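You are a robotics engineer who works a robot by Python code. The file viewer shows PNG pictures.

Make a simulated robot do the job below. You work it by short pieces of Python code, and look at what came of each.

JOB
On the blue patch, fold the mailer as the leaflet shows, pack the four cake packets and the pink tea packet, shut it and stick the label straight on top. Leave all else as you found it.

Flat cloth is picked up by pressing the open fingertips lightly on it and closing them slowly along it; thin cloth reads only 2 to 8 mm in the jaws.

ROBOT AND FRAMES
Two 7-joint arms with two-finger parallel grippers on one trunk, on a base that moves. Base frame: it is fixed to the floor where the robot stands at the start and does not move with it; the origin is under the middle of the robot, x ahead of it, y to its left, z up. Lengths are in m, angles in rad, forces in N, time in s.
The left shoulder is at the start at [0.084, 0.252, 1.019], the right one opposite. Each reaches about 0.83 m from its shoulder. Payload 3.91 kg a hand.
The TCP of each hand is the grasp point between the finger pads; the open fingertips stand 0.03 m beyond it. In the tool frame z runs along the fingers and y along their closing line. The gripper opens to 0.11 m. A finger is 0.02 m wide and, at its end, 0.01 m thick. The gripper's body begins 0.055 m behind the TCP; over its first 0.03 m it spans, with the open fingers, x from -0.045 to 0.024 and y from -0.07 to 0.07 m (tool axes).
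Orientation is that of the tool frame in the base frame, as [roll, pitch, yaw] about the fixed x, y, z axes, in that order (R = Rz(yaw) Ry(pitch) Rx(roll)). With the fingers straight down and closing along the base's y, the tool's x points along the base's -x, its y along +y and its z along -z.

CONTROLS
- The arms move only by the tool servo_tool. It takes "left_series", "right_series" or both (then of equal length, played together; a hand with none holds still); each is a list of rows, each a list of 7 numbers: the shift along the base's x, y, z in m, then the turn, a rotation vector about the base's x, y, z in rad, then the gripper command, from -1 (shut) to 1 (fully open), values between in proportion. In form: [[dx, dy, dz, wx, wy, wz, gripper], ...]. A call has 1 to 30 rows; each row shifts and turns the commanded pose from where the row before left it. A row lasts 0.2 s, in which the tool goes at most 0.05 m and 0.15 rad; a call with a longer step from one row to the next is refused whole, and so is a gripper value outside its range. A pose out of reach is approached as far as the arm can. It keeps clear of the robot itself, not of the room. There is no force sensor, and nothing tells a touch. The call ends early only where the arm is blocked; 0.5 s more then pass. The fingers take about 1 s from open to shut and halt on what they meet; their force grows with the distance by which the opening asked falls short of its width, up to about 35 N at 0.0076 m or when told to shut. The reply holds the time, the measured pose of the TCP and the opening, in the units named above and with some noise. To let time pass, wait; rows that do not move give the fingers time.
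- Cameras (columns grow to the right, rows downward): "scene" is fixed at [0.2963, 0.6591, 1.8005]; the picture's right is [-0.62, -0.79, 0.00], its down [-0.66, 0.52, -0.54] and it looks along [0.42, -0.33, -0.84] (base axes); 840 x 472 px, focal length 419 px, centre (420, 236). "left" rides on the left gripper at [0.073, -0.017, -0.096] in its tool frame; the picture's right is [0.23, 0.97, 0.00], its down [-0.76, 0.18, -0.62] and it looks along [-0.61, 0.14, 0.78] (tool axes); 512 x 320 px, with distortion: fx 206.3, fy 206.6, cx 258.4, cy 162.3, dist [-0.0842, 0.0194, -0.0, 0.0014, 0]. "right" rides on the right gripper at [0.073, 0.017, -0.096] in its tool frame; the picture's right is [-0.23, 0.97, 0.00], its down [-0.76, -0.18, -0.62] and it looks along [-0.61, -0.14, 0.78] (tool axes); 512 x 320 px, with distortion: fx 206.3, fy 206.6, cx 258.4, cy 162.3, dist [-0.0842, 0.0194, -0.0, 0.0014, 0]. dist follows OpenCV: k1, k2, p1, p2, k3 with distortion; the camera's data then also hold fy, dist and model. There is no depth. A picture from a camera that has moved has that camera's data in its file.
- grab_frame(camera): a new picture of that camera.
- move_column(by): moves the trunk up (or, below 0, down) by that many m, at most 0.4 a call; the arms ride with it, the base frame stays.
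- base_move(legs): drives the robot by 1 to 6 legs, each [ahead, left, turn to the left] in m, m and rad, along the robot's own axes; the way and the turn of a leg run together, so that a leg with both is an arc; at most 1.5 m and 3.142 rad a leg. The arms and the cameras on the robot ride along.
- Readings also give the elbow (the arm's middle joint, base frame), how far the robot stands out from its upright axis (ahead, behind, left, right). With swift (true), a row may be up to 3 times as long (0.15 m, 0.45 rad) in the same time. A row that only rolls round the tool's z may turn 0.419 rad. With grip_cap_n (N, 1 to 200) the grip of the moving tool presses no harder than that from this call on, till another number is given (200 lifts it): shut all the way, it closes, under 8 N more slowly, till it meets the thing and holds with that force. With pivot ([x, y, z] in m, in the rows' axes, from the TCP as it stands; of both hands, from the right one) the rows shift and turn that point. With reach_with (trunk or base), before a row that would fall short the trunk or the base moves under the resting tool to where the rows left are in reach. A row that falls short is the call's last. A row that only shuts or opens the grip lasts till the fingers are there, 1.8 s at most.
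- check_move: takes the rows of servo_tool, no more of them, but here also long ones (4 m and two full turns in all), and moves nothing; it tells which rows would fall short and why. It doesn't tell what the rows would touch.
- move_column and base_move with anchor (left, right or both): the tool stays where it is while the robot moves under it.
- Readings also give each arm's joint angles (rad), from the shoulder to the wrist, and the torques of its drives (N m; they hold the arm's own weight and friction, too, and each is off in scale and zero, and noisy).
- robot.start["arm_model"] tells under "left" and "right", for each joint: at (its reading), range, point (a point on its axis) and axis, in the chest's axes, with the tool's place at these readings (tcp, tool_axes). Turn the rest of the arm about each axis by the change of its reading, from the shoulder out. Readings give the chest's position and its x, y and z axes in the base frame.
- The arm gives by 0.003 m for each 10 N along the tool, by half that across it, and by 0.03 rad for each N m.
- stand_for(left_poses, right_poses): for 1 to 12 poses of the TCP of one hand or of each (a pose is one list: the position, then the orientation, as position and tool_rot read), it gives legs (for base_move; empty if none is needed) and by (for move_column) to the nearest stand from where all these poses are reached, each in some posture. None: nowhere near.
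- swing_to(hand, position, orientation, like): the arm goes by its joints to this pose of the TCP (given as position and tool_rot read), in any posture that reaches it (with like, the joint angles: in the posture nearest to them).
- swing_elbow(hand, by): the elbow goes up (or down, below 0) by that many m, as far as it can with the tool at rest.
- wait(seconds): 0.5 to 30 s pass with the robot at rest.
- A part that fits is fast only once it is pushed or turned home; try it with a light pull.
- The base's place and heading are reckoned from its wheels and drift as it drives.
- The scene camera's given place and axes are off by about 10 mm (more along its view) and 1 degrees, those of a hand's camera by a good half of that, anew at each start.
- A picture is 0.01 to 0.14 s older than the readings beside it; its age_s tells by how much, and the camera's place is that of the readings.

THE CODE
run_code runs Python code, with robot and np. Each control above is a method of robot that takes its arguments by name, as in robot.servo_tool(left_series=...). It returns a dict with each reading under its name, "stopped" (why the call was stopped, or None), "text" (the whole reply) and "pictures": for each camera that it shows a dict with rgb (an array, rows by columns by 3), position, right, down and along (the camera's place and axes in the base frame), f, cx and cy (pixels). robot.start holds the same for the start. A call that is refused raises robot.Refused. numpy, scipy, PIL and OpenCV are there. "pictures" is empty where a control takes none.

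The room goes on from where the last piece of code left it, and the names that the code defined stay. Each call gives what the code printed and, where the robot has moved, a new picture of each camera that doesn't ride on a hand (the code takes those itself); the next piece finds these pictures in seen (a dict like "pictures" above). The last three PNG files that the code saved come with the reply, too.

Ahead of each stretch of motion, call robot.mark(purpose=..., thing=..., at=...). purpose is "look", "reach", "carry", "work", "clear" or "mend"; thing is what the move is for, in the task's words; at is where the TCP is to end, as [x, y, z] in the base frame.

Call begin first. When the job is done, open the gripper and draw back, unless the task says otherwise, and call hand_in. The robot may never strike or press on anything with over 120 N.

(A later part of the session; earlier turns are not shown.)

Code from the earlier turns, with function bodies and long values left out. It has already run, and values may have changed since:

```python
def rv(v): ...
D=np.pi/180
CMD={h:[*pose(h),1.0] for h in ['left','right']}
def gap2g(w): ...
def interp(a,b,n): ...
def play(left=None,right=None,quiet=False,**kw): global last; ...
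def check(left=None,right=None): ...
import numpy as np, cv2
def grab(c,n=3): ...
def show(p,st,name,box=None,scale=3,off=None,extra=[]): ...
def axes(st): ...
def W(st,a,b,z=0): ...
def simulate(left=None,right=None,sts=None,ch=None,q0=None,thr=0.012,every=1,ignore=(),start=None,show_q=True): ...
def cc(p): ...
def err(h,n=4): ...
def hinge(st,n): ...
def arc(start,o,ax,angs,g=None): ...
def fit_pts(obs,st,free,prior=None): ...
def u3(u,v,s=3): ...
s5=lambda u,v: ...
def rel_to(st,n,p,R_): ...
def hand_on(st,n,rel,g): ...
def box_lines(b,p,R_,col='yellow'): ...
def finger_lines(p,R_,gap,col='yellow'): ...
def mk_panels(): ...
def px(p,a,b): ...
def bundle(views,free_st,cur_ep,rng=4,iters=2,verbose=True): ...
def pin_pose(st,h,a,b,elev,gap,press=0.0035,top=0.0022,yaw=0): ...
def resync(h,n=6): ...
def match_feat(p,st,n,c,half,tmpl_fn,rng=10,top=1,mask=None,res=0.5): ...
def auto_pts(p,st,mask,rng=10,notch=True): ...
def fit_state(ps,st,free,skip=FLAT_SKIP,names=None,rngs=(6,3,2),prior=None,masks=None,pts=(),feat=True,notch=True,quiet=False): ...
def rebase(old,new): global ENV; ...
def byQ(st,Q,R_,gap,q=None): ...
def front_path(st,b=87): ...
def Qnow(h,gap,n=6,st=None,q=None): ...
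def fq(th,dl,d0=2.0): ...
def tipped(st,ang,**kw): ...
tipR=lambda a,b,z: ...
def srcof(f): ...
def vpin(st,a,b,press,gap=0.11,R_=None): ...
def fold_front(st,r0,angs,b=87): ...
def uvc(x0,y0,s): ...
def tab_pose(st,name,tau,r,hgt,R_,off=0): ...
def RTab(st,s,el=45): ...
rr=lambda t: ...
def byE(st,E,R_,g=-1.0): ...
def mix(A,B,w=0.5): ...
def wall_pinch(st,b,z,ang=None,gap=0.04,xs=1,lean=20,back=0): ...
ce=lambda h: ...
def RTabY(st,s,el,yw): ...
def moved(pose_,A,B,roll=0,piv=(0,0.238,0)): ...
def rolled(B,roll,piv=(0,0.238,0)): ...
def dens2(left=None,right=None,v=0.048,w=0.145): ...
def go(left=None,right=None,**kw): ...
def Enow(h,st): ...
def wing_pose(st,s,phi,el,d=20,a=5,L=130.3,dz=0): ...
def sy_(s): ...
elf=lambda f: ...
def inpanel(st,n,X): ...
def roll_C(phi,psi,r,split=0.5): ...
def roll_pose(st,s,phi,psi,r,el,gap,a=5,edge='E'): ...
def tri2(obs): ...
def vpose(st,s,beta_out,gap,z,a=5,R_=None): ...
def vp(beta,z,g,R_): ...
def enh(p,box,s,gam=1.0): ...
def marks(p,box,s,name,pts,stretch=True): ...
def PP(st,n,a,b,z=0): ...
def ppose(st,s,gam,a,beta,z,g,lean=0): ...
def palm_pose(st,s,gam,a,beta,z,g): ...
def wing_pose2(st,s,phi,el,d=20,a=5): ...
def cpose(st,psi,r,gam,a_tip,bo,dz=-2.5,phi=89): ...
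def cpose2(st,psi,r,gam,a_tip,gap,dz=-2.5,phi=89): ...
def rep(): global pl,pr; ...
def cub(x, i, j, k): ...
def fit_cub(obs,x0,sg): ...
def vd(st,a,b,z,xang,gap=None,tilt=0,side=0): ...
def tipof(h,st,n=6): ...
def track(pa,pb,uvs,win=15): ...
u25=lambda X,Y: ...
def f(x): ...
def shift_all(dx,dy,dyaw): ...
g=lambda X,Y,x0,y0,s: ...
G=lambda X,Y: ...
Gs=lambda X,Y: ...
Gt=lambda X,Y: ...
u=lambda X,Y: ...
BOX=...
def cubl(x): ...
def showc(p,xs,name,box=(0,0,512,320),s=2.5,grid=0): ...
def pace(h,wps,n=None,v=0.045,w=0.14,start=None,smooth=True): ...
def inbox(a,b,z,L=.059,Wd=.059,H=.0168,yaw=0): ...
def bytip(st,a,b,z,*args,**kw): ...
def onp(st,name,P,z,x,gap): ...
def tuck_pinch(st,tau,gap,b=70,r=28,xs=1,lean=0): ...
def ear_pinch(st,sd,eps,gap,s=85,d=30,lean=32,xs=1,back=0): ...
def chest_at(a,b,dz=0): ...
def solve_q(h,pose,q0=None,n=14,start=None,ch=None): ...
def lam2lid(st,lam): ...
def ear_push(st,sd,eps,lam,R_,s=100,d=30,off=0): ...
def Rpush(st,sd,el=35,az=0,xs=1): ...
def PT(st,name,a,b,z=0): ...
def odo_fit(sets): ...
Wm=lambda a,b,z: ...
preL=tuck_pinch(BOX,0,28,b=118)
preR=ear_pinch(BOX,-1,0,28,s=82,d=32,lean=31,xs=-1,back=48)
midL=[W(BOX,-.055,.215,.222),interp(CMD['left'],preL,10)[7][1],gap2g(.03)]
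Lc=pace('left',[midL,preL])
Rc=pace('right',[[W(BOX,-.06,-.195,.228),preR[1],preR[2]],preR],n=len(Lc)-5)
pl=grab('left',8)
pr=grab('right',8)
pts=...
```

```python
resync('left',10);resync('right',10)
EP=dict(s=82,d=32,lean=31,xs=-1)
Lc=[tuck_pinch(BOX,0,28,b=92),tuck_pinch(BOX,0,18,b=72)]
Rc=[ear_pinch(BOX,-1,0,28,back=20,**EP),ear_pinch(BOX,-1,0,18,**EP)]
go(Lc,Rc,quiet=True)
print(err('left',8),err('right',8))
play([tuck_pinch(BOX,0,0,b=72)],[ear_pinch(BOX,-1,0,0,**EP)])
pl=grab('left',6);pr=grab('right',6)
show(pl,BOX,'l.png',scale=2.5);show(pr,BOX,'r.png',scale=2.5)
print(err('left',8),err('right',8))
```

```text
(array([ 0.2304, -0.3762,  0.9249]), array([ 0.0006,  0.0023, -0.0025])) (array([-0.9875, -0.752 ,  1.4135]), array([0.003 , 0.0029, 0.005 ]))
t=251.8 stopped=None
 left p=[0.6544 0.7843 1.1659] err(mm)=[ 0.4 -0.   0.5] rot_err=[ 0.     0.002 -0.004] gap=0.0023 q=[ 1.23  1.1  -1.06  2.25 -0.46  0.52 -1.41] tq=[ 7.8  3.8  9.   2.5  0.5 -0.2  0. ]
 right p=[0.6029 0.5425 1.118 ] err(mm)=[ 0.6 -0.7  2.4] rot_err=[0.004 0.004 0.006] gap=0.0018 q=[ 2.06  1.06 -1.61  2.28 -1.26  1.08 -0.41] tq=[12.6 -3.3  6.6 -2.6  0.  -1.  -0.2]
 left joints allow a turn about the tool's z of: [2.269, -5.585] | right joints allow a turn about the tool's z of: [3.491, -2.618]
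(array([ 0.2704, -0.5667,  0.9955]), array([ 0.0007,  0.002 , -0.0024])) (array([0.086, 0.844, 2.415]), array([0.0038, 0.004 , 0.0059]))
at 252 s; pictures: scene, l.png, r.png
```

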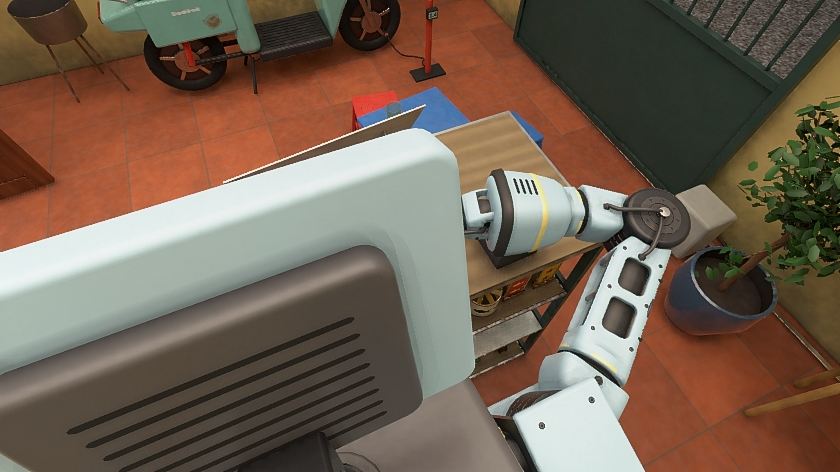

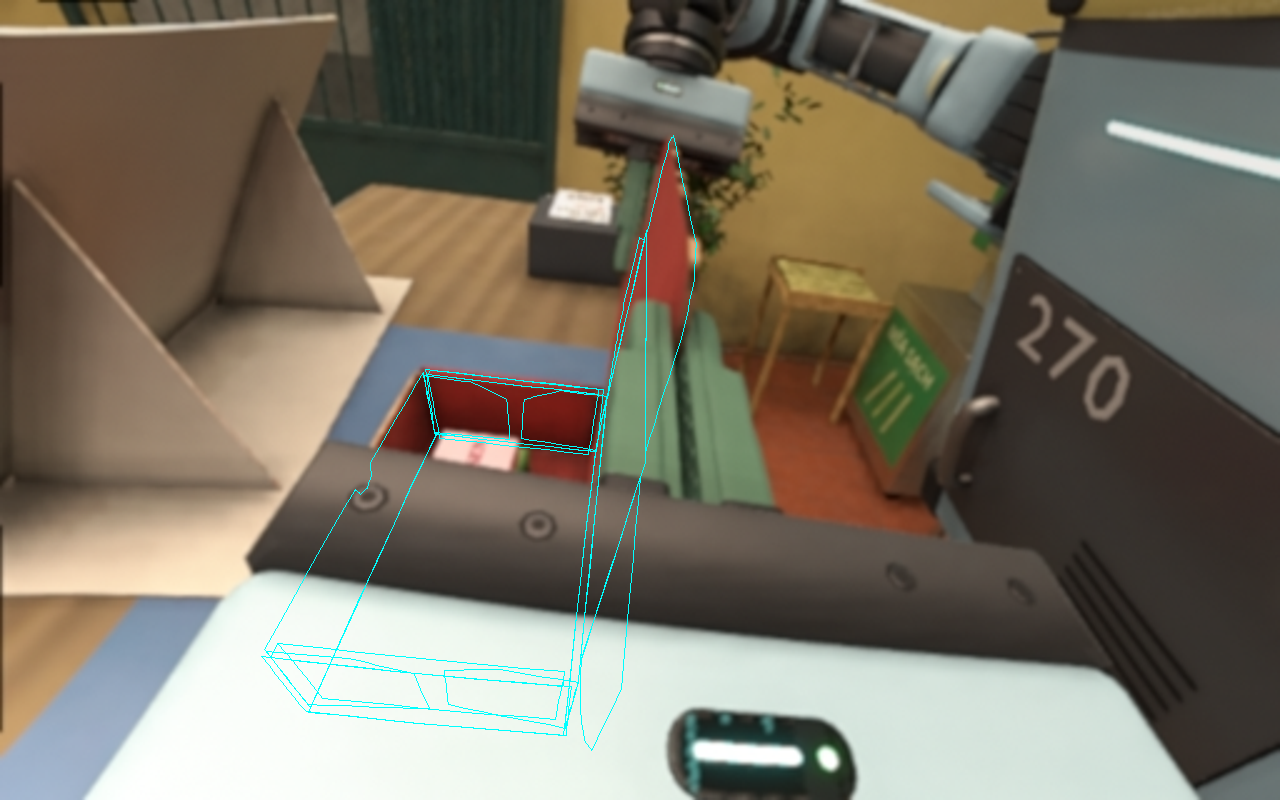

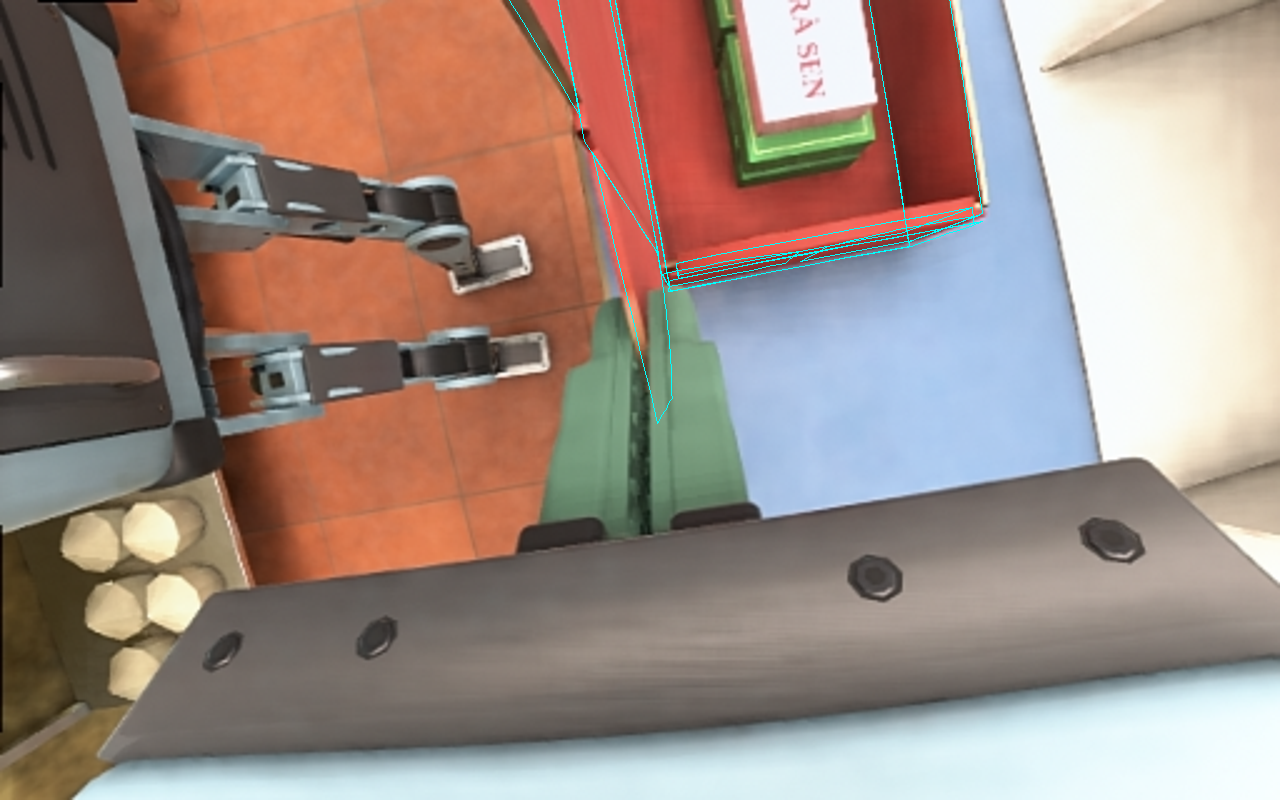

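```python
def about(pose,A,axis,ang,g=None):
    Rr=rv(np.array(axis)/np.linalg.norm(axis)*ang*D);return [A+Rr@(pose[0]-A),Rr@pose[1],pose[2] if g is None else g]
resync('left',12);T0=list(CMD['left']);eb=axes(BOX)[2];At=PT(BOX,'tuck',-258.5,0)
Lc=[about(T0,At,eb,t) for t in np.linspace(0,60,9)[1:]]
robot.mark(purpose='work',thing='mailer: tuck flap',at=[float(v) for v in about(T0,At,eb,112)[0]])
go(Lc)
pl=grab('left',6);pr=grab('right',6)
show(pl,dict(BOX,tuck=60),'l.png',scale=2.5);show(pr,dict(BOX,tuck=60),'r.png',scale=2.5)
print(err('left',8),err('right',8))
```

```text
t=253.8 stopped=None
 left p=[0.6801 0.7789 1.1537] err(mm)=[ 0.4  1.  -0. ] rot_err=[-0.001  0.003 -0.001] gap=0.0023 q=[ 1.44  1.09 -1.32  2.14 -0.22  0.55 -0.61] tq=[ 7.5  3.8  7.8 -0.3  0.3 -0.3  0.1]
 right p=[0.6052 0.5446 1.1175] err(mm)=[2.9 1.4 1.9] rot_err=[0.007 0.009 0.002] gap=0.0018 q=[ 2.06  1.06 -1.61  2.27 -1.26  1.08 -0.41] tq=[13.2 -3.   6.2 -2.3 -0.3 -0.1 -0.3]
 left joints allow a turn about the tool's z of: [3.142, -4.538]
(array([0.5292, 0.7668, 0.9755]), array([-0.002 ,  0.0021, -0.0022])) (array([0.3559, 0.4048, 1.453 ]), array([0.0049, 0.0089, 0.0023]))
at 254 s; pictures: scene, l.png, r.png
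```

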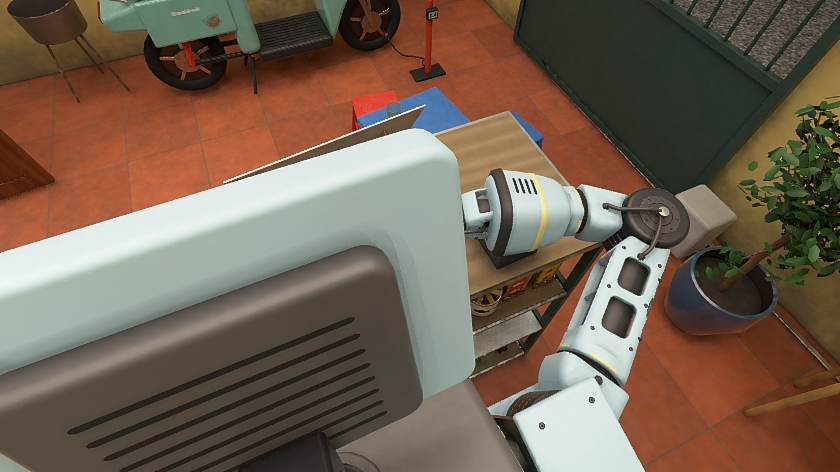

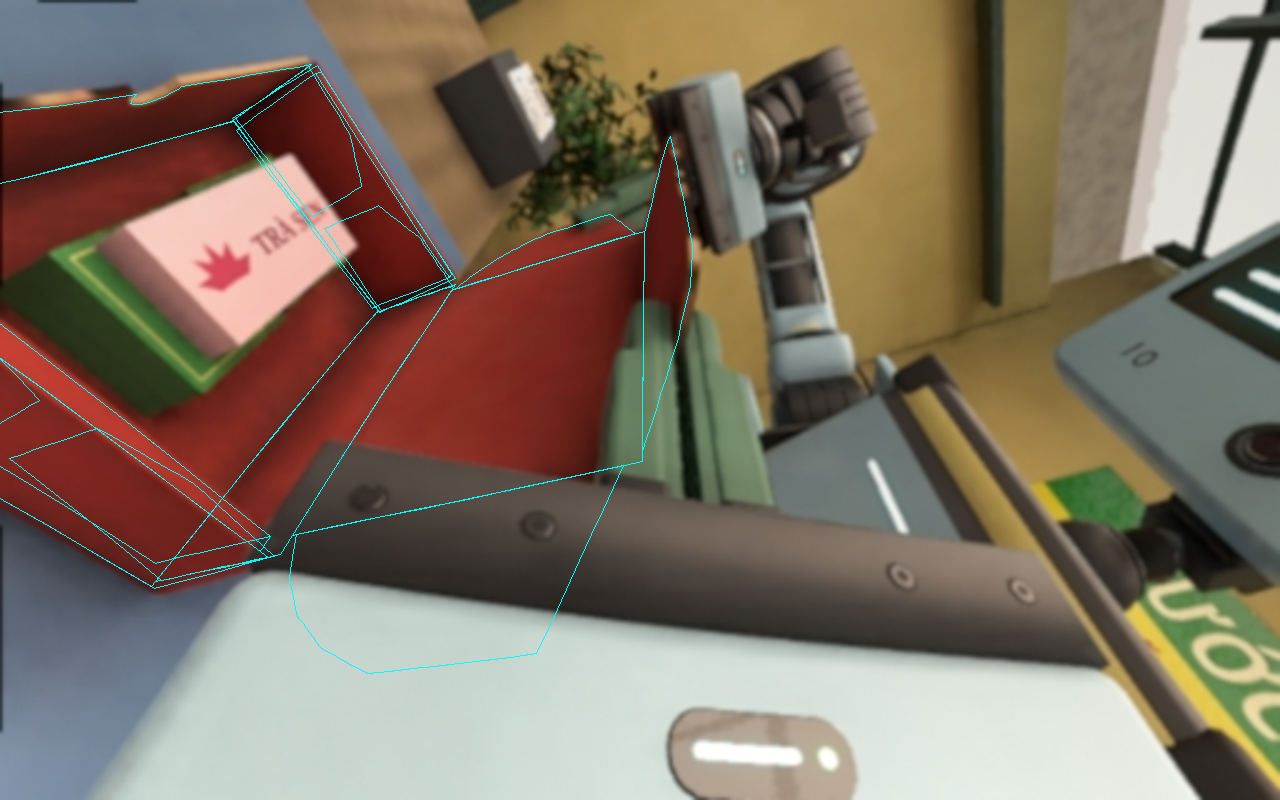

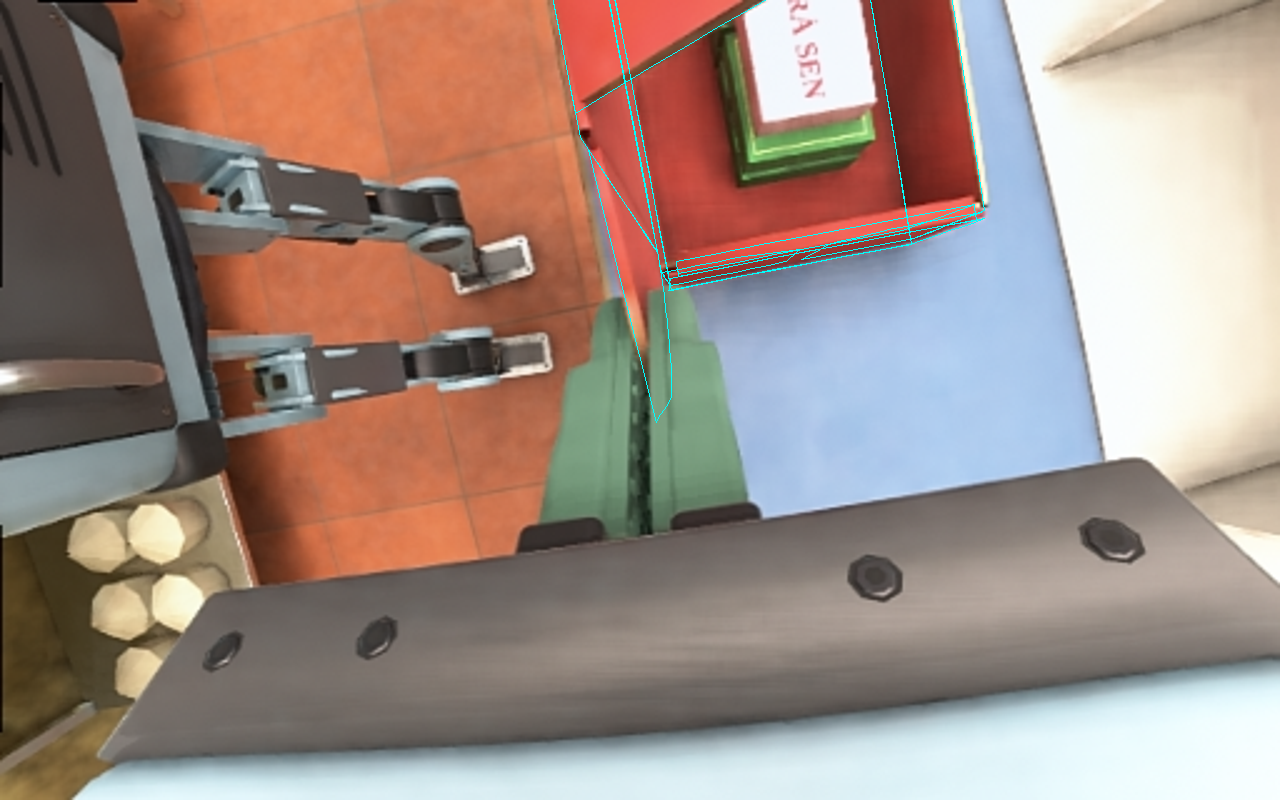

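```python
Lc=[about(T0,At,eb,t) for t in np.linspace(60,112,8)[1:]]
go(Lc);print(err('left',8),err('right',8))
pl=grab('left',4);show(pl,dict(BOX,tuck=112),'l0.png',scale=2.5)
Lc=[about(T0,At,eb,t) for t in np.linspace(112,72,6)[1:]];Lc[-1][2]=gap2g(0.008);Lc.append(about(T0,At,eb,68,gap2g(0.02)))
go(Lc)
pl=grab('left',6);pr=grab('right',6)
show(pl,dict(BOX,tuck=68),'l.png',scale=2.5);show(pr,dict(BOX,tuck=68),'r.png',scale=2.5)
```

```text
t=255.7 stopped=None
 left p=[0.6847 0.7793 1.1277] err(mm)=[ 1.5  2.3 -0.9] rot_err=[-0.005  0.002 -0.004] gap=0.0023 q=[ 1.58  1.08 -1.56  2.1   0.    0.56  0.04] tq=[ 7.6  3.4  6.8 -0.4 -0.1 -0.3  0. ]
 right p=[0.6049 0.5449 1.1175] err(mm)=[2.6 1.7 1.9] rot_err=[0.007 0.007 0.001] gap=0.0018 q=[ 2.07  1.06 -1.61  2.27 -1.26  1.08 -0.41] tq=[13.3 -3.3  6.4 -2.5 -0.2 -0.2 -0.4]
 left joints allow a turn about the tool's z of: [4.014, -3.665]
(array([0.4774, 0.2642, 1.2943]), array([-0.0035,  0.0038, -0.0042])) (array([-0.0253,  0.6891,  1.4527]), array([0.0048, 0.0088, 0.0025]))
t=257.3 stopped=None
 left p=[0.6844 0.7785 1.1485] err(mm)=[ 2.7  1.1 -1.7] rot_err=[-0.001  0.001 -0.003] gap=0.0207 q=[ 1.47  1.09 -1.38  2.12 -0.17  0.56 -0.53] tq=[ 8.8  2.   9.8  1.4  0.7 -0.  -0. ]
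 right p=[0.603  0.5429 1.1187] err(mm)=[ 0.7 -0.3  3.1] rot_err=[0.004 0.003 0.004] gap=0.0019 q=[ 2.06  1.06 -1.61  2.28 -1.27  1.08 -0.42] tq=[12.4 -2.9  7.4 -2.7  0.2 -1.  -0.2]
 left joints allow a turn about the tool's z of: [3.316, -4.363]
at 257 s; pictures: scene, l0.png, l.png, r.png
```

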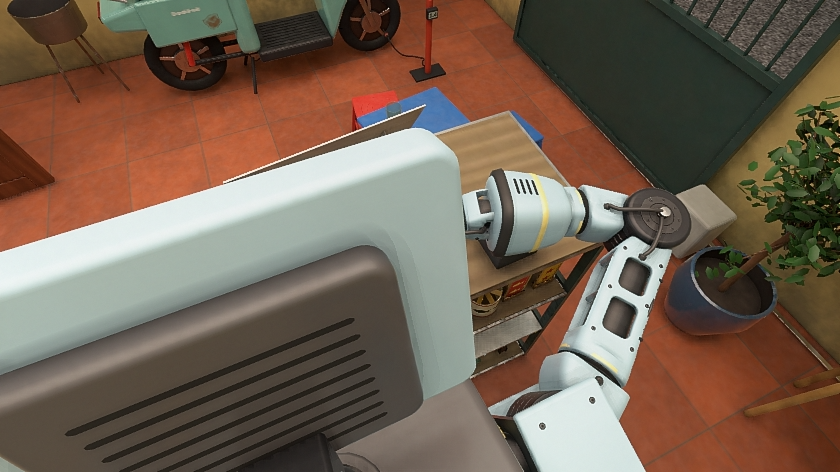

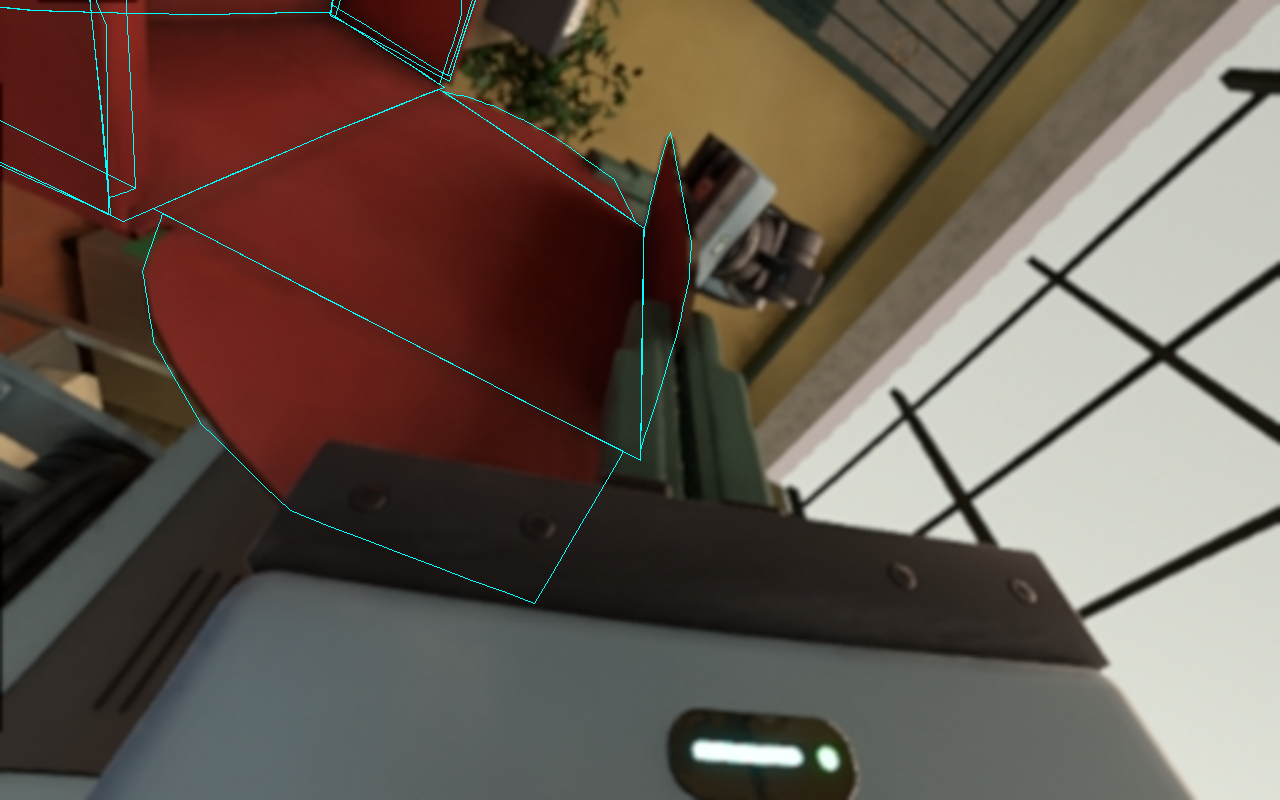

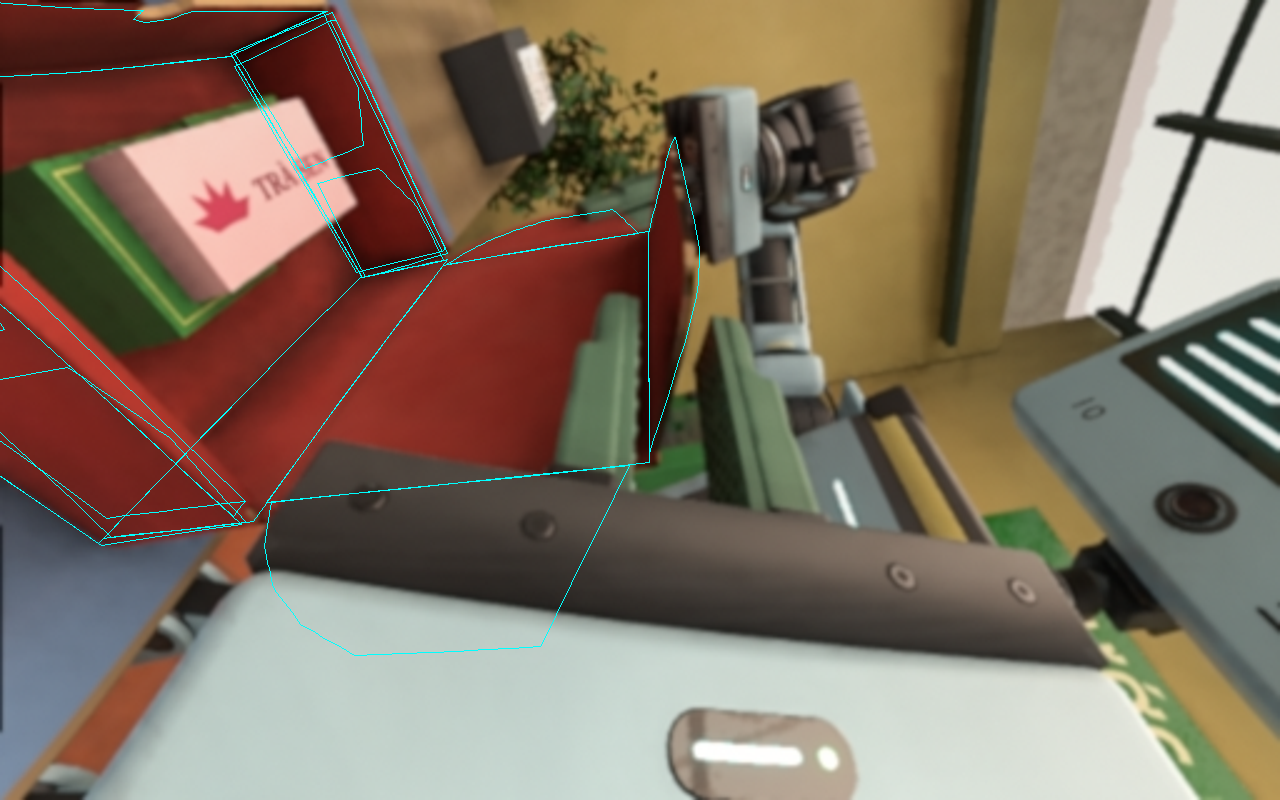

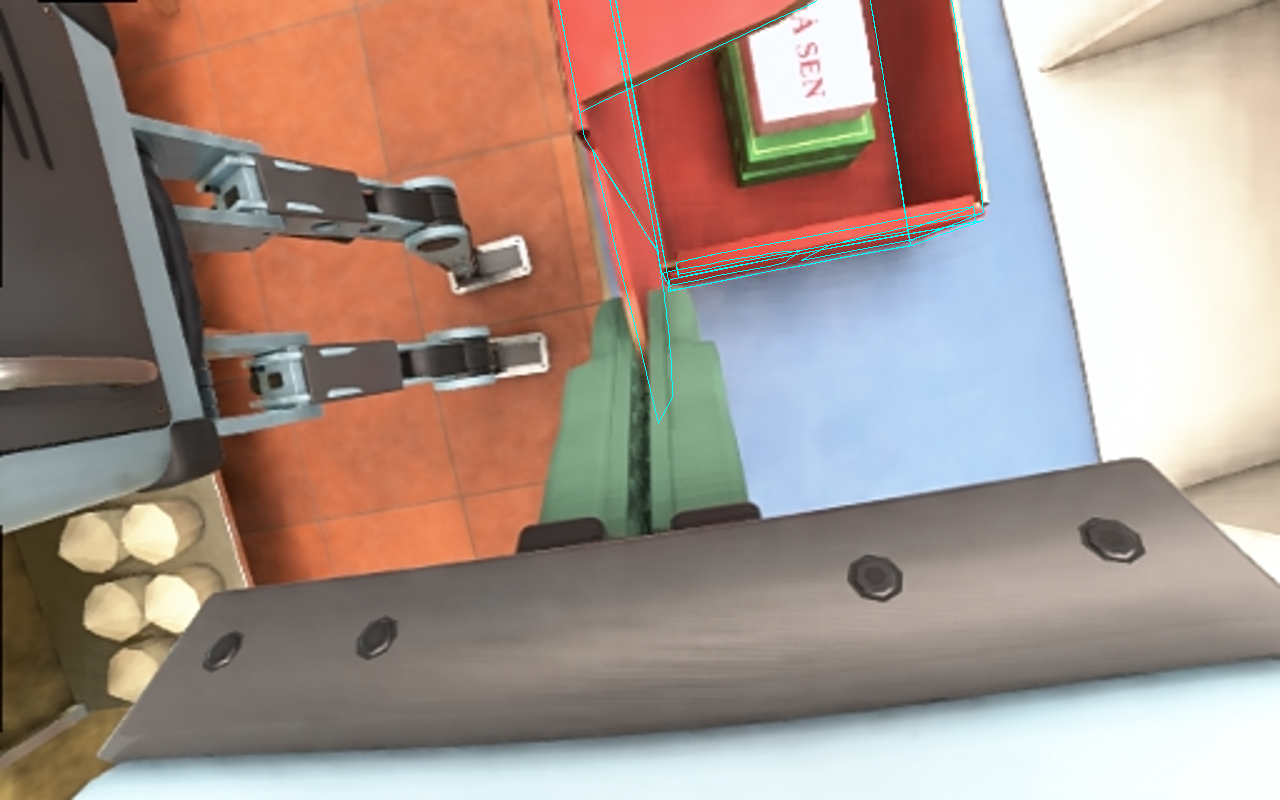

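```python
BOX['tuck']=71
preL=ear_pinch(BOX,1,0,26,back=42,**EP)
cur=CMD['left'];mid=interp(cur,preL,10)
w1=[cur[0]+eb*0.035+[0,0,.003],cur[1],cur[2]]
w2=[W(BOX,-.062,.172,.232),mid[4][1],gap2g(.026)]
Lc=pace('left',[w1,w2,preL]);print(len(Lc))
simulate(Lc,None,BOX,thr=0.025,ignore=[('right','fingers','earR')]);print(check(Lc))
```

```text
12
   ('left', 'fingers', 'earL') 16.8 mm @11
   ('left', 'fingers', 'lid') 24.1 mm @0
   ('left', 'fingers', 'tuck') 15.7 mm @0
   ('right', 'fingers', 'lid') 23.4 mm @0
left q end [ 2.04  1.08 -1.47  2.27 -1.21  1.18 -0.4 ] margin [0.93 1.38 1.09 0.25 1.66 0.83 2.47] elbow [-0.233  0.677  0.317]
every row is in reach
at 257 s; pictures: scene
```

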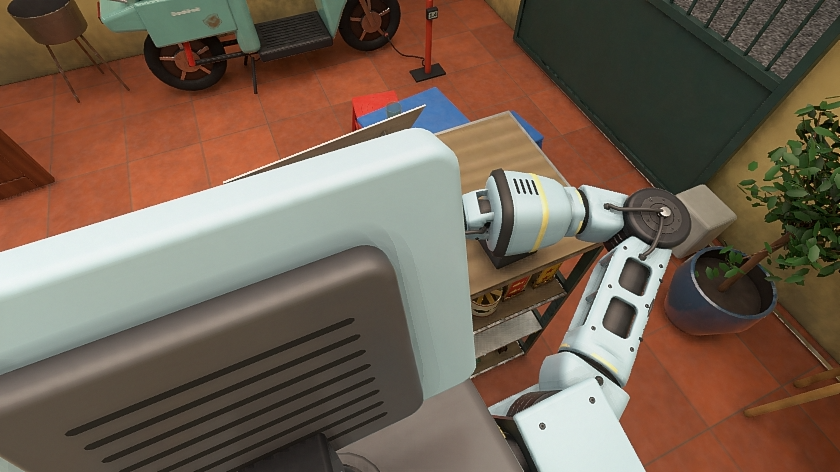

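```python
robot.mark(purpose='reach',thing='mailer: left ear',at=[float(v) for v in ear_pinch(BOX,1,0,0,**EP)[0]])
go(Lc)
pl=grab('left',8)
show(pl,BOX,'l.png',scale=2.5)
pts=[(PT(BOX,'earL',-234,151.4),'tip','cyan'),(PT(BOX,'earL',-187.8,151.4),'tip2','cyan'),(PT(BOX,'earL',-252.6,97.1),'base','cyan'),(PT(BOX,'lid',-258.5,97.1),'lc','yellow'),(PT(BOX,'tuck',-297.9,92.9),'t1','cyan')]
marks(pl,(200,0,310,150),6,'l0.png',pts,stretch=False)
```

```text
t=260.1 stopped=None
 left p=[0.6725 0.8499 1.1509] err(mm)=[ 2.7  3.3 -0.5] rot_err=[ 0.002 -0.004 -0.006] gap=0.0255 q=[ 2.02  1.09 -1.44  2.26 -1.21  1.2  -0.41] tq=[ 8.3 -0.4  8.9 -1.5  0.3 -0.4  0. ]
 right p=[0.6029 0.5429 1.1187] err(mm)=[ 0.6 -0.3  3.1] rot_err=[0.004 0.003 0.004] gap=0.0019 q=[ 2.06  1.06 -1.61  2.28 -1.26  1.08 -0.41] tq=[12.5 -3.4  6.7 -2.8  0.  -0.8 -0.2]
 left joints allow a turn about the tool's z of: [2.618, -3.491]
at 260 s; pictures: scene, l.png, l0.png
```

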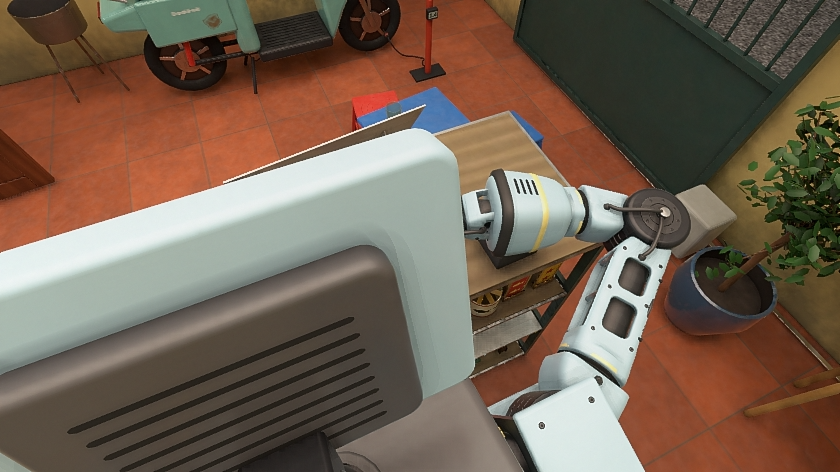

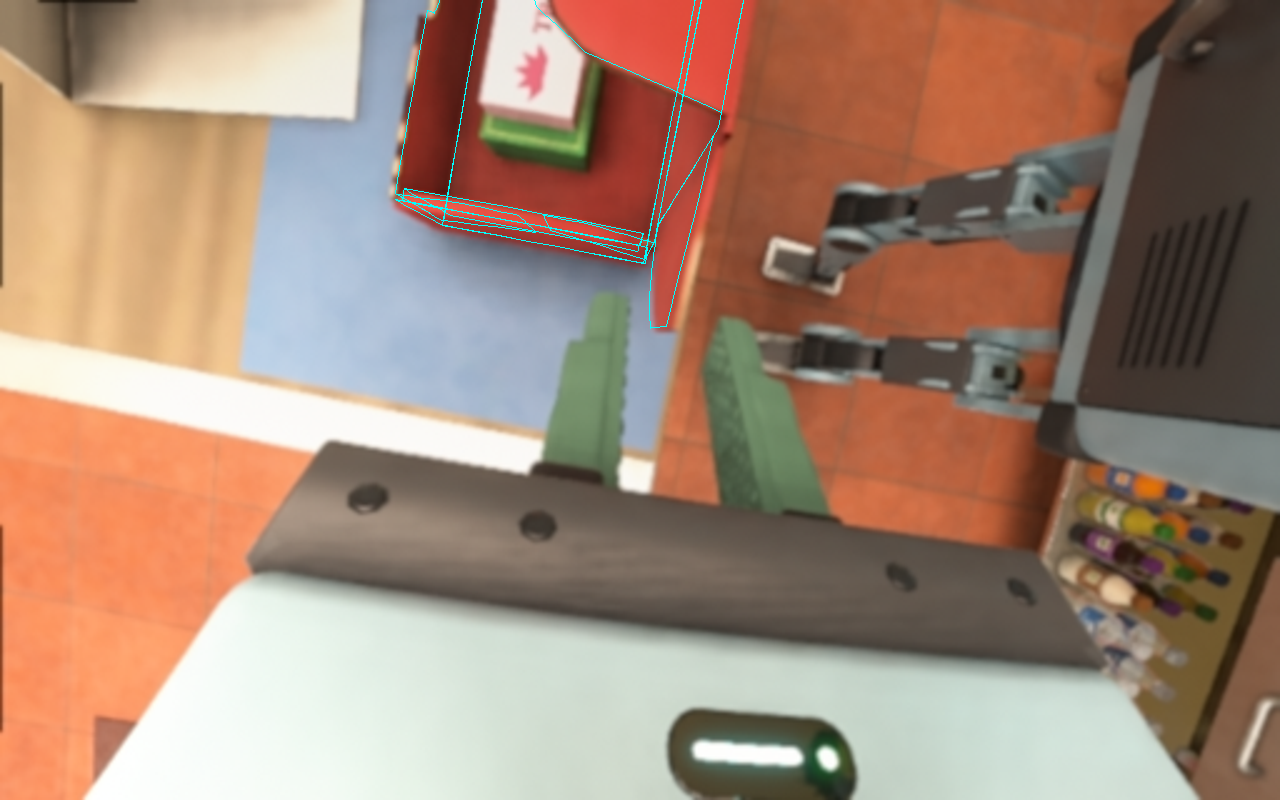

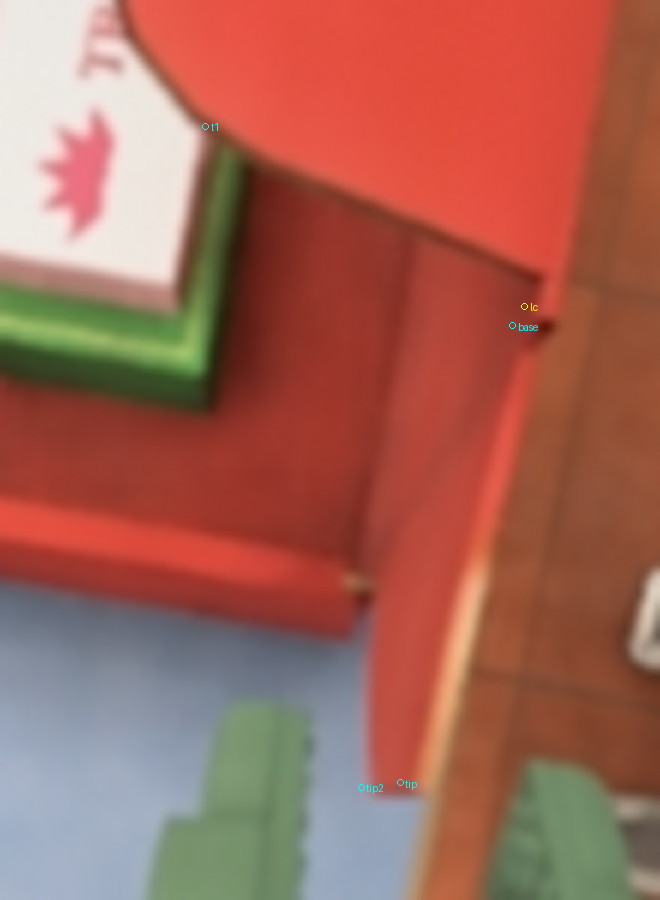

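```python
def shifted(st,da,db,**kw):
    c=W(st,da/1000,db/1000);return dict(st,x=c[0],y=c[1],**kw)
BXL=shifted(BOX,-1.0,1.3,lid=-1.9)
resync('left',10)
go([ear_pinch(BXL,1,0,26,back=18,**EP),ear_pinch(BXL,1,0,18,**EP)],quiet=True);print(err('left',8))
play([ear_pinch(BXL,1,0,0,**EP)])
resync('left',12);resync('right',12)
EL0=list(CMD['left']);ER0=list(CMD['right'])
AL_=PT(BXL,'lid',-200,97.1);uL=PT(BXL,'lid',-258,97.1)-PT(BXL,'lid',-130,97.1)
AR_=PT(BOX,'lid',-200,-97.1);uR=PT(BOX,'lid',-258,-97.1)-PT(BOX,'lid',-130,-97.1)
es=np.linspace(0,98,14)[1:]
Lc=[about(EL0,AL_,uL,-e) for e in es];Rc=[about(ER0,AR_,uR,e) for e in es]
simulate(Lc,Rc,[dict(BOX,earL=e,earR=e) for e in es],thr=0.03,ignore=[('fingers','earL'),('fingers','earR')]);print(check(Lc,Rc))
pl=grab('left',6);show(pl,BXL,'l.png',scale=2.5)
```

```text
(array([-2.0422, -0.7767, -1.4218]), array([0.0003, 0.0008, 0.0026]))
t=262.7 stopped=None
 left p=[0.6633 0.825  1.113 ] err(mm)=[-2.8 -1.6 -2.4] rot_err=[-0.     0.003  0.006] gap=0.0025 q=[ 1.95  1.03 -1.5   2.31 -1.36  1.11 -0.31] tq=[ 8.3 -0.8  7.6 -0.7  0.1 -0.2 -0.1]
 right p=[0.6028 0.5427 1.1187] err(mm)=[ 0.5 -0.5  3.1] rot_err=[0.003 0.    0.005] gap=0.0019 q=[ 2.06  1.06 -1.61  2.28 -1.27  1.08 -0.41] tq=[12.8 -3.4  6.7 -2.8  0.1 -0.8 -0.2]
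 left joints allow a turn about the tool's z of: [2.618, -3.316]
   ('left', 'body', 'tuck') 8.5 mm @12
   ('left', 'fingers', 'lid') 18.8 mm @12
   ('left', 'fingers', 'tuck') 0.0 mm @12
   ('right', 'body', 'L') 24.0 mm @12
   ('right', 'body', 'tuck') 11.7 mm @12
   ('right', 'fingers', 'lid') 22.3 mm @12
   ('right', 'fingers', 'tuck') 2.3 mm @12
left q end [ 1.93  0.39 -1.48  1.59 -1.09  1.9  -1.97] margin [1.02 0.79 1.08 0.27 1.59 0.11 1.04] elbow [-0.091  0.496  0.307]
right q end [ 1.99  0.4  -1.55  1.57 -1.04  1.88 -2.03] margin [0.92 0.8  0.97 0.3  1.67 0.13 0.97] elbow [-0.088 -0.207  0.322]
every row is in reach
at 263 s; pictures: scene, l.png
```

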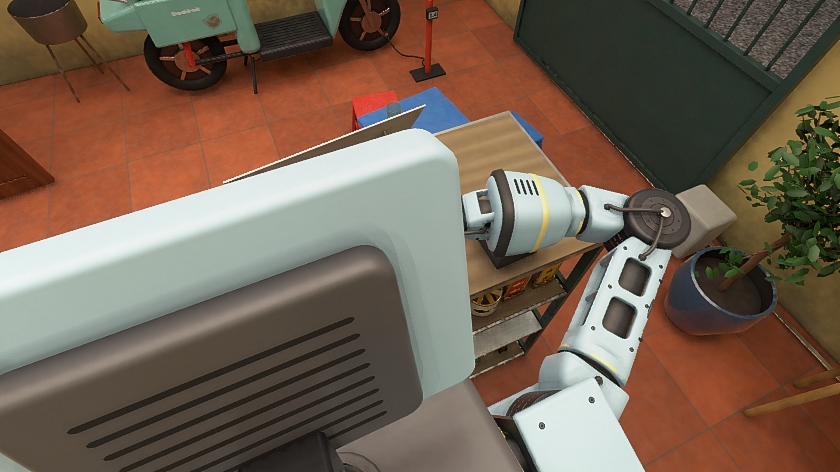

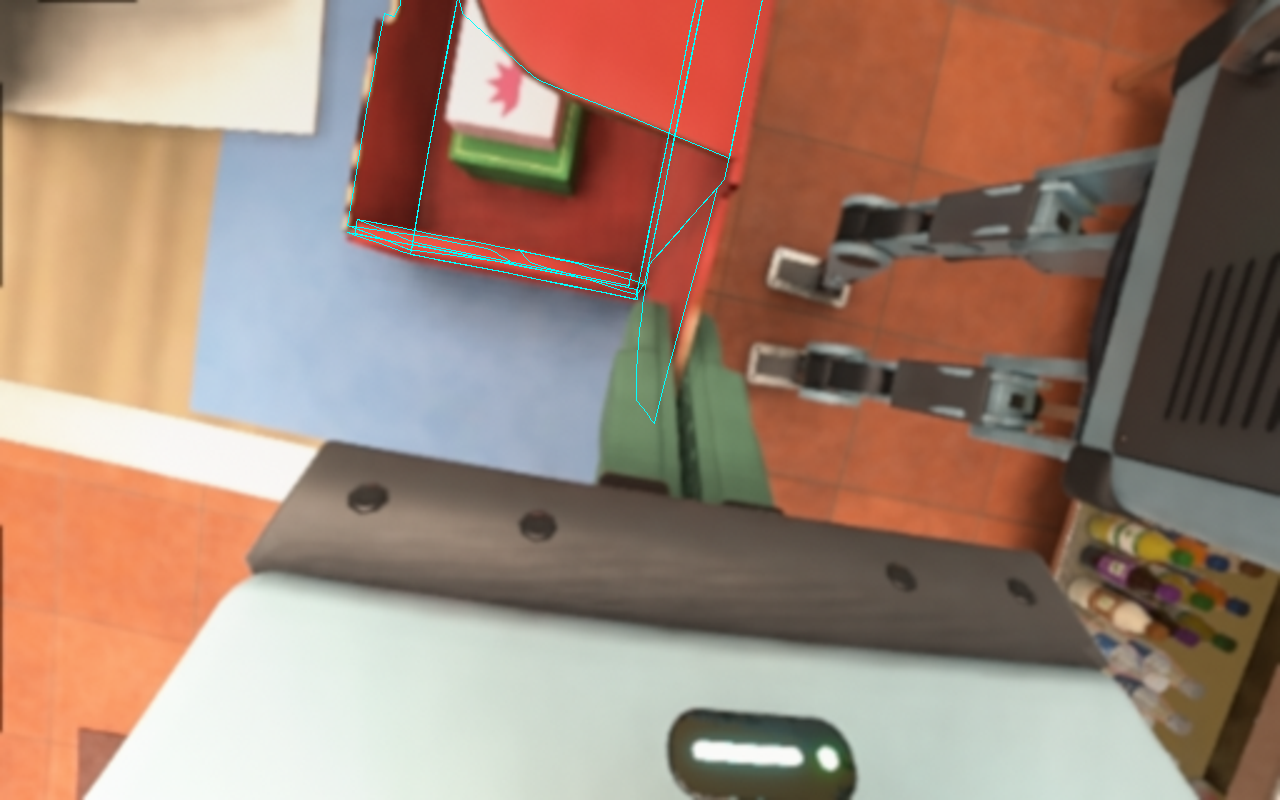

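```python
def inplane(A,u,pose):
    n=pose[1][:,1];A2=A-n*((A-pose[0])@n);u2=u-n*(u@n);print('moved',np.round((A2-A)*1000,1));return A2,u2/np.linalg.norm(u2)
AL_,uL=inplane(AL_,uL,EL0);AR_,uR=inplane(AR_,uR,ER0)
es=np.linspace(0,50,8)[1:]
robot.mark(purpose='work',thing='mailer: both ears',at=[float(v) for v in about(EL0,AL_,uL,-95)[0]])
go([about(EL0,AL_,uL,-e) for e in es],[about(ER0,AR_,uR,e) for e in es])
pl=grab('left',6);pr=grab('right',6)
show(pl,dict(BXL,earL=50,earR=50),'l.png',scale=2.5);show(pr,dict(BOX,earL=50,earR=50),'r.png',scale=2.5)
print(err('left',8),err('right',8))
```

```text
moved [-1.8  0.4 -0.2]
moved [-0.8  0.2 -0.1]
t=264.5 stopped=None
 left p=[0.6949 0.802  1.1158] err(mm)=[ 0.5  0.3 -1.8] rot_err=[ 0.001  0.009 -0.002] gap=0.0025 q=[ 1.9   0.72 -1.45  1.86 -1.05  1.52 -1.29] tq=[10.7 -0.2  9.  -0.7 -0.2 -0.2 -0.1]
 right p=[0.6415 0.5523 1.1205] err(mm)=[0.5 0.7 0.6] rot_err=[ 0.001 -0.002 -0.003] gap=0.0019 q=[ 1.97  0.74 -1.53  1.83 -1.    1.5  -1.36] tq=[16.2 -2.3  6.5 -2.  -0.1 -0.1 -0.3]
 left joints allow a turn about the tool's z of: [1.745, -4.887] | right joints allow a turn about the tool's z of: [4.887, -1.745]
(array([ 1.843 ,  0.6329, -0.6276]), array([ 0.0013,  0.0097, -0.0007])) (array([0.843 , 1.5357, 0.7972]), array([ 0.0007, -0.0013, -0.0027]))
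at 264 s; pictures: scene, l.png, r.png
```

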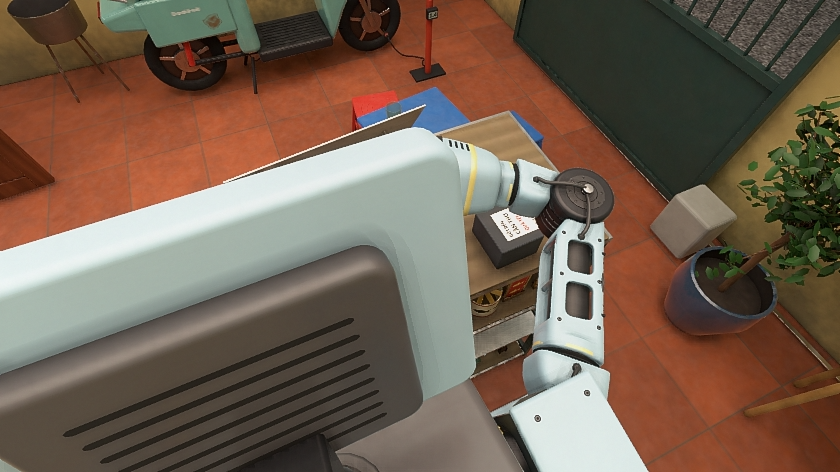

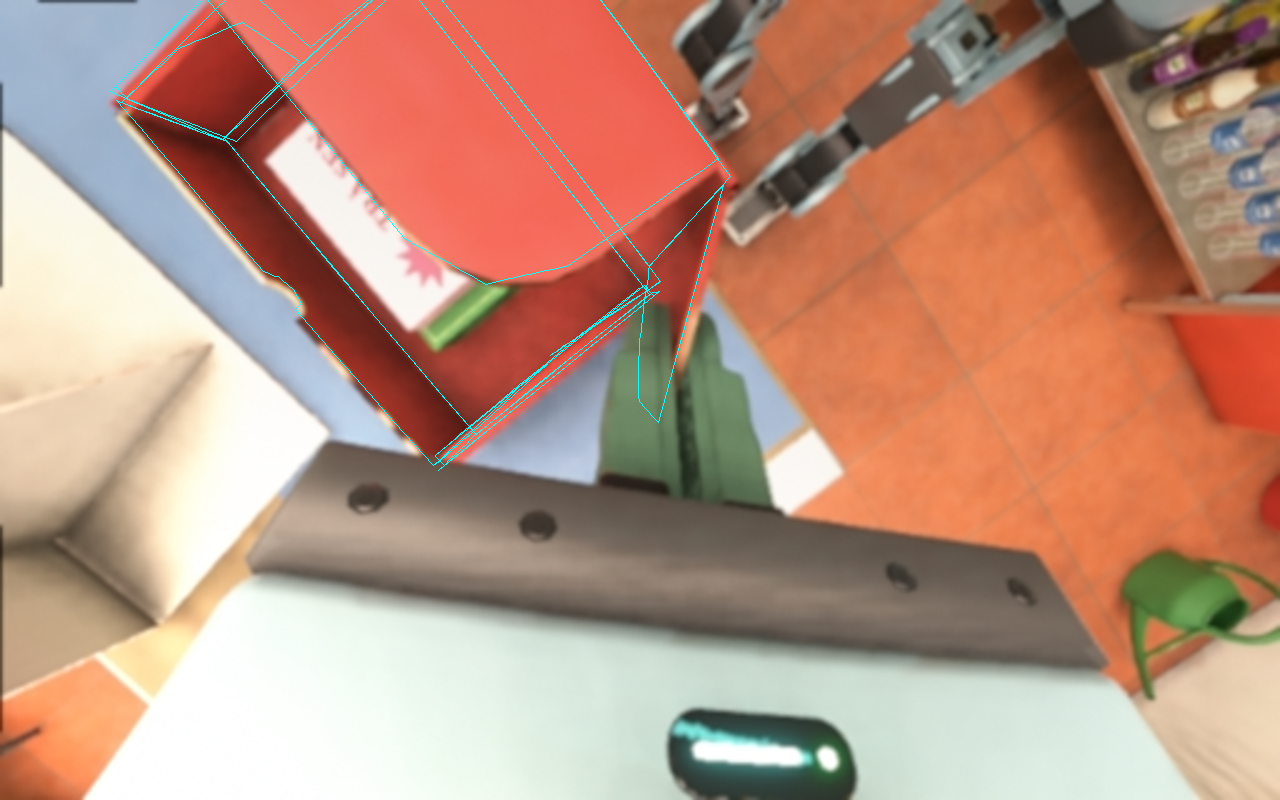

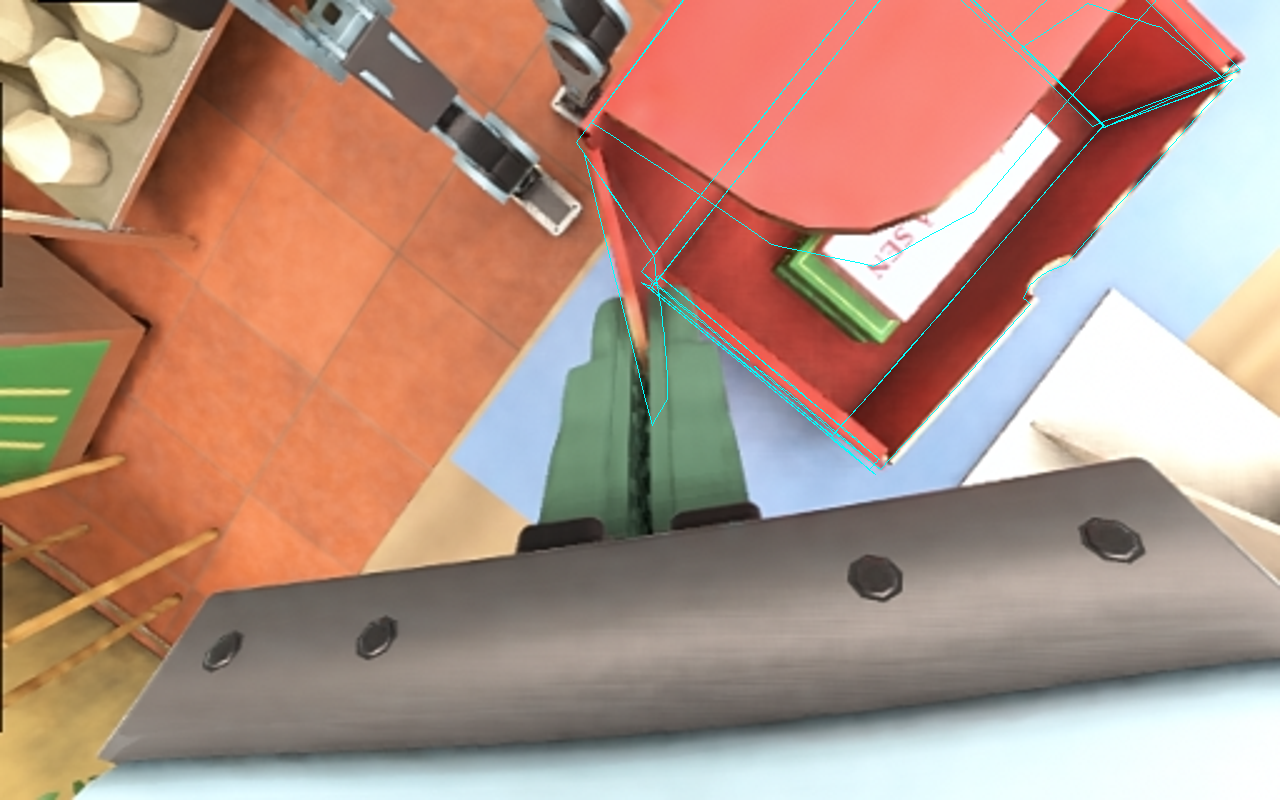

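```python
es=np.linspace(50,96,8)[1:]
go([about(EL0,AL_,uL,-e) for e in es],[about(ER0,AR_,uR,e) for e in es])
pl=grab('left',4);show(pl,dict(BXL,earL=96,earR=96),'l0.png',scale=2.5);print(err('left',8),err('right',8))
es=np.linspace(96,60,6)[1:]
Lc=[about(EL0,AL_,uL,-e) for e in es]+[about(EL0,AL_,uL,-56,gap2g(.02))];Rc=[about(ER0,AR_,uR,e) for e in es]+[about(ER0,AR_,uR,56,gap2g(.02))]
Lc[-2][2]=Rc[-2][2]=gap2g(0.008)
go(Lc,Rc)
pl=grab('left',8);pr=grab('right',8)
show(pl,dict(BXL,earL=56,earR=56),'l.png',scale=2.5);show(pr,dict(BOX,earL=56,earR=56),'r.png',scale=2.5)
```

```text
t=266.2 stopped=None
 left p=[0.6969 0.7663 1.1181] err(mm)=[-0.   0.4 -0.6] rot_err=[ 0.001  0.008 -0.002] gap=0.0025 q=[ 1.99  0.39 -1.57  1.59 -1.03  1.82 -1.98] tq=[12.  -0.2 10.2 -1.5  0.4  0.   0. ]
 right p=[0.6608 0.5844 1.1222] err(mm)=[1.2 0.4 1.4] rot_err=[-0.002 -0.002 -0.003] gap=0.0019 q=[ 2.02  0.41 -1.61  1.57 -1.    1.83 -2.03] tq=[17.5 -2.2  5.9 -2.4 -0.   0.1 -0.3]
 left joints allow a turn about the tool's z of: [1.047, -5.585] | right joints allow a turn about the tool's z of: [5.585, -1.047]
(array([ 0.1989, -0.8338, -1.0423]), array([ 0.0013,  0.0055, -0.0033])) (array([0.9177, 1.7011, 0.9764]), array([-0.0016, -0.0006, -0.0033]))
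t=267.9 stopped=None
 left p=[0.6982 0.7982 1.1168] err(mm)=[ 1.9  0.9 -1.1] rot_err=[-0.001  0.004 -0.001] gap=0.0204 q=[ 2.    0.69 -1.57  1.82 -0.99  1.51 -1.42] tq=[11.2  0.2 10.2 -1.4  0.7 -0.1 -0.1]
 right p=[0.6439 0.5542 1.121 ] err(mm)=[-0.9 -0.6  0.8] rot_err=[-0.002 -0.004  0.   ] gap=0.0206 q=[ 2.04  0.7  -1.62  1.8  -0.95  1.52 -1.48] tq=[17.4 -2.9  7.4 -2.3  0.5 -0.2 -0.2]
 left joints allow a turn about the tool's z of: [1.745, -5.061] | right joints allow a turn about the tool's z of: [5.061, -1.571]
at 268 s; pictures: scene, l0.png, l.png, r.png
```

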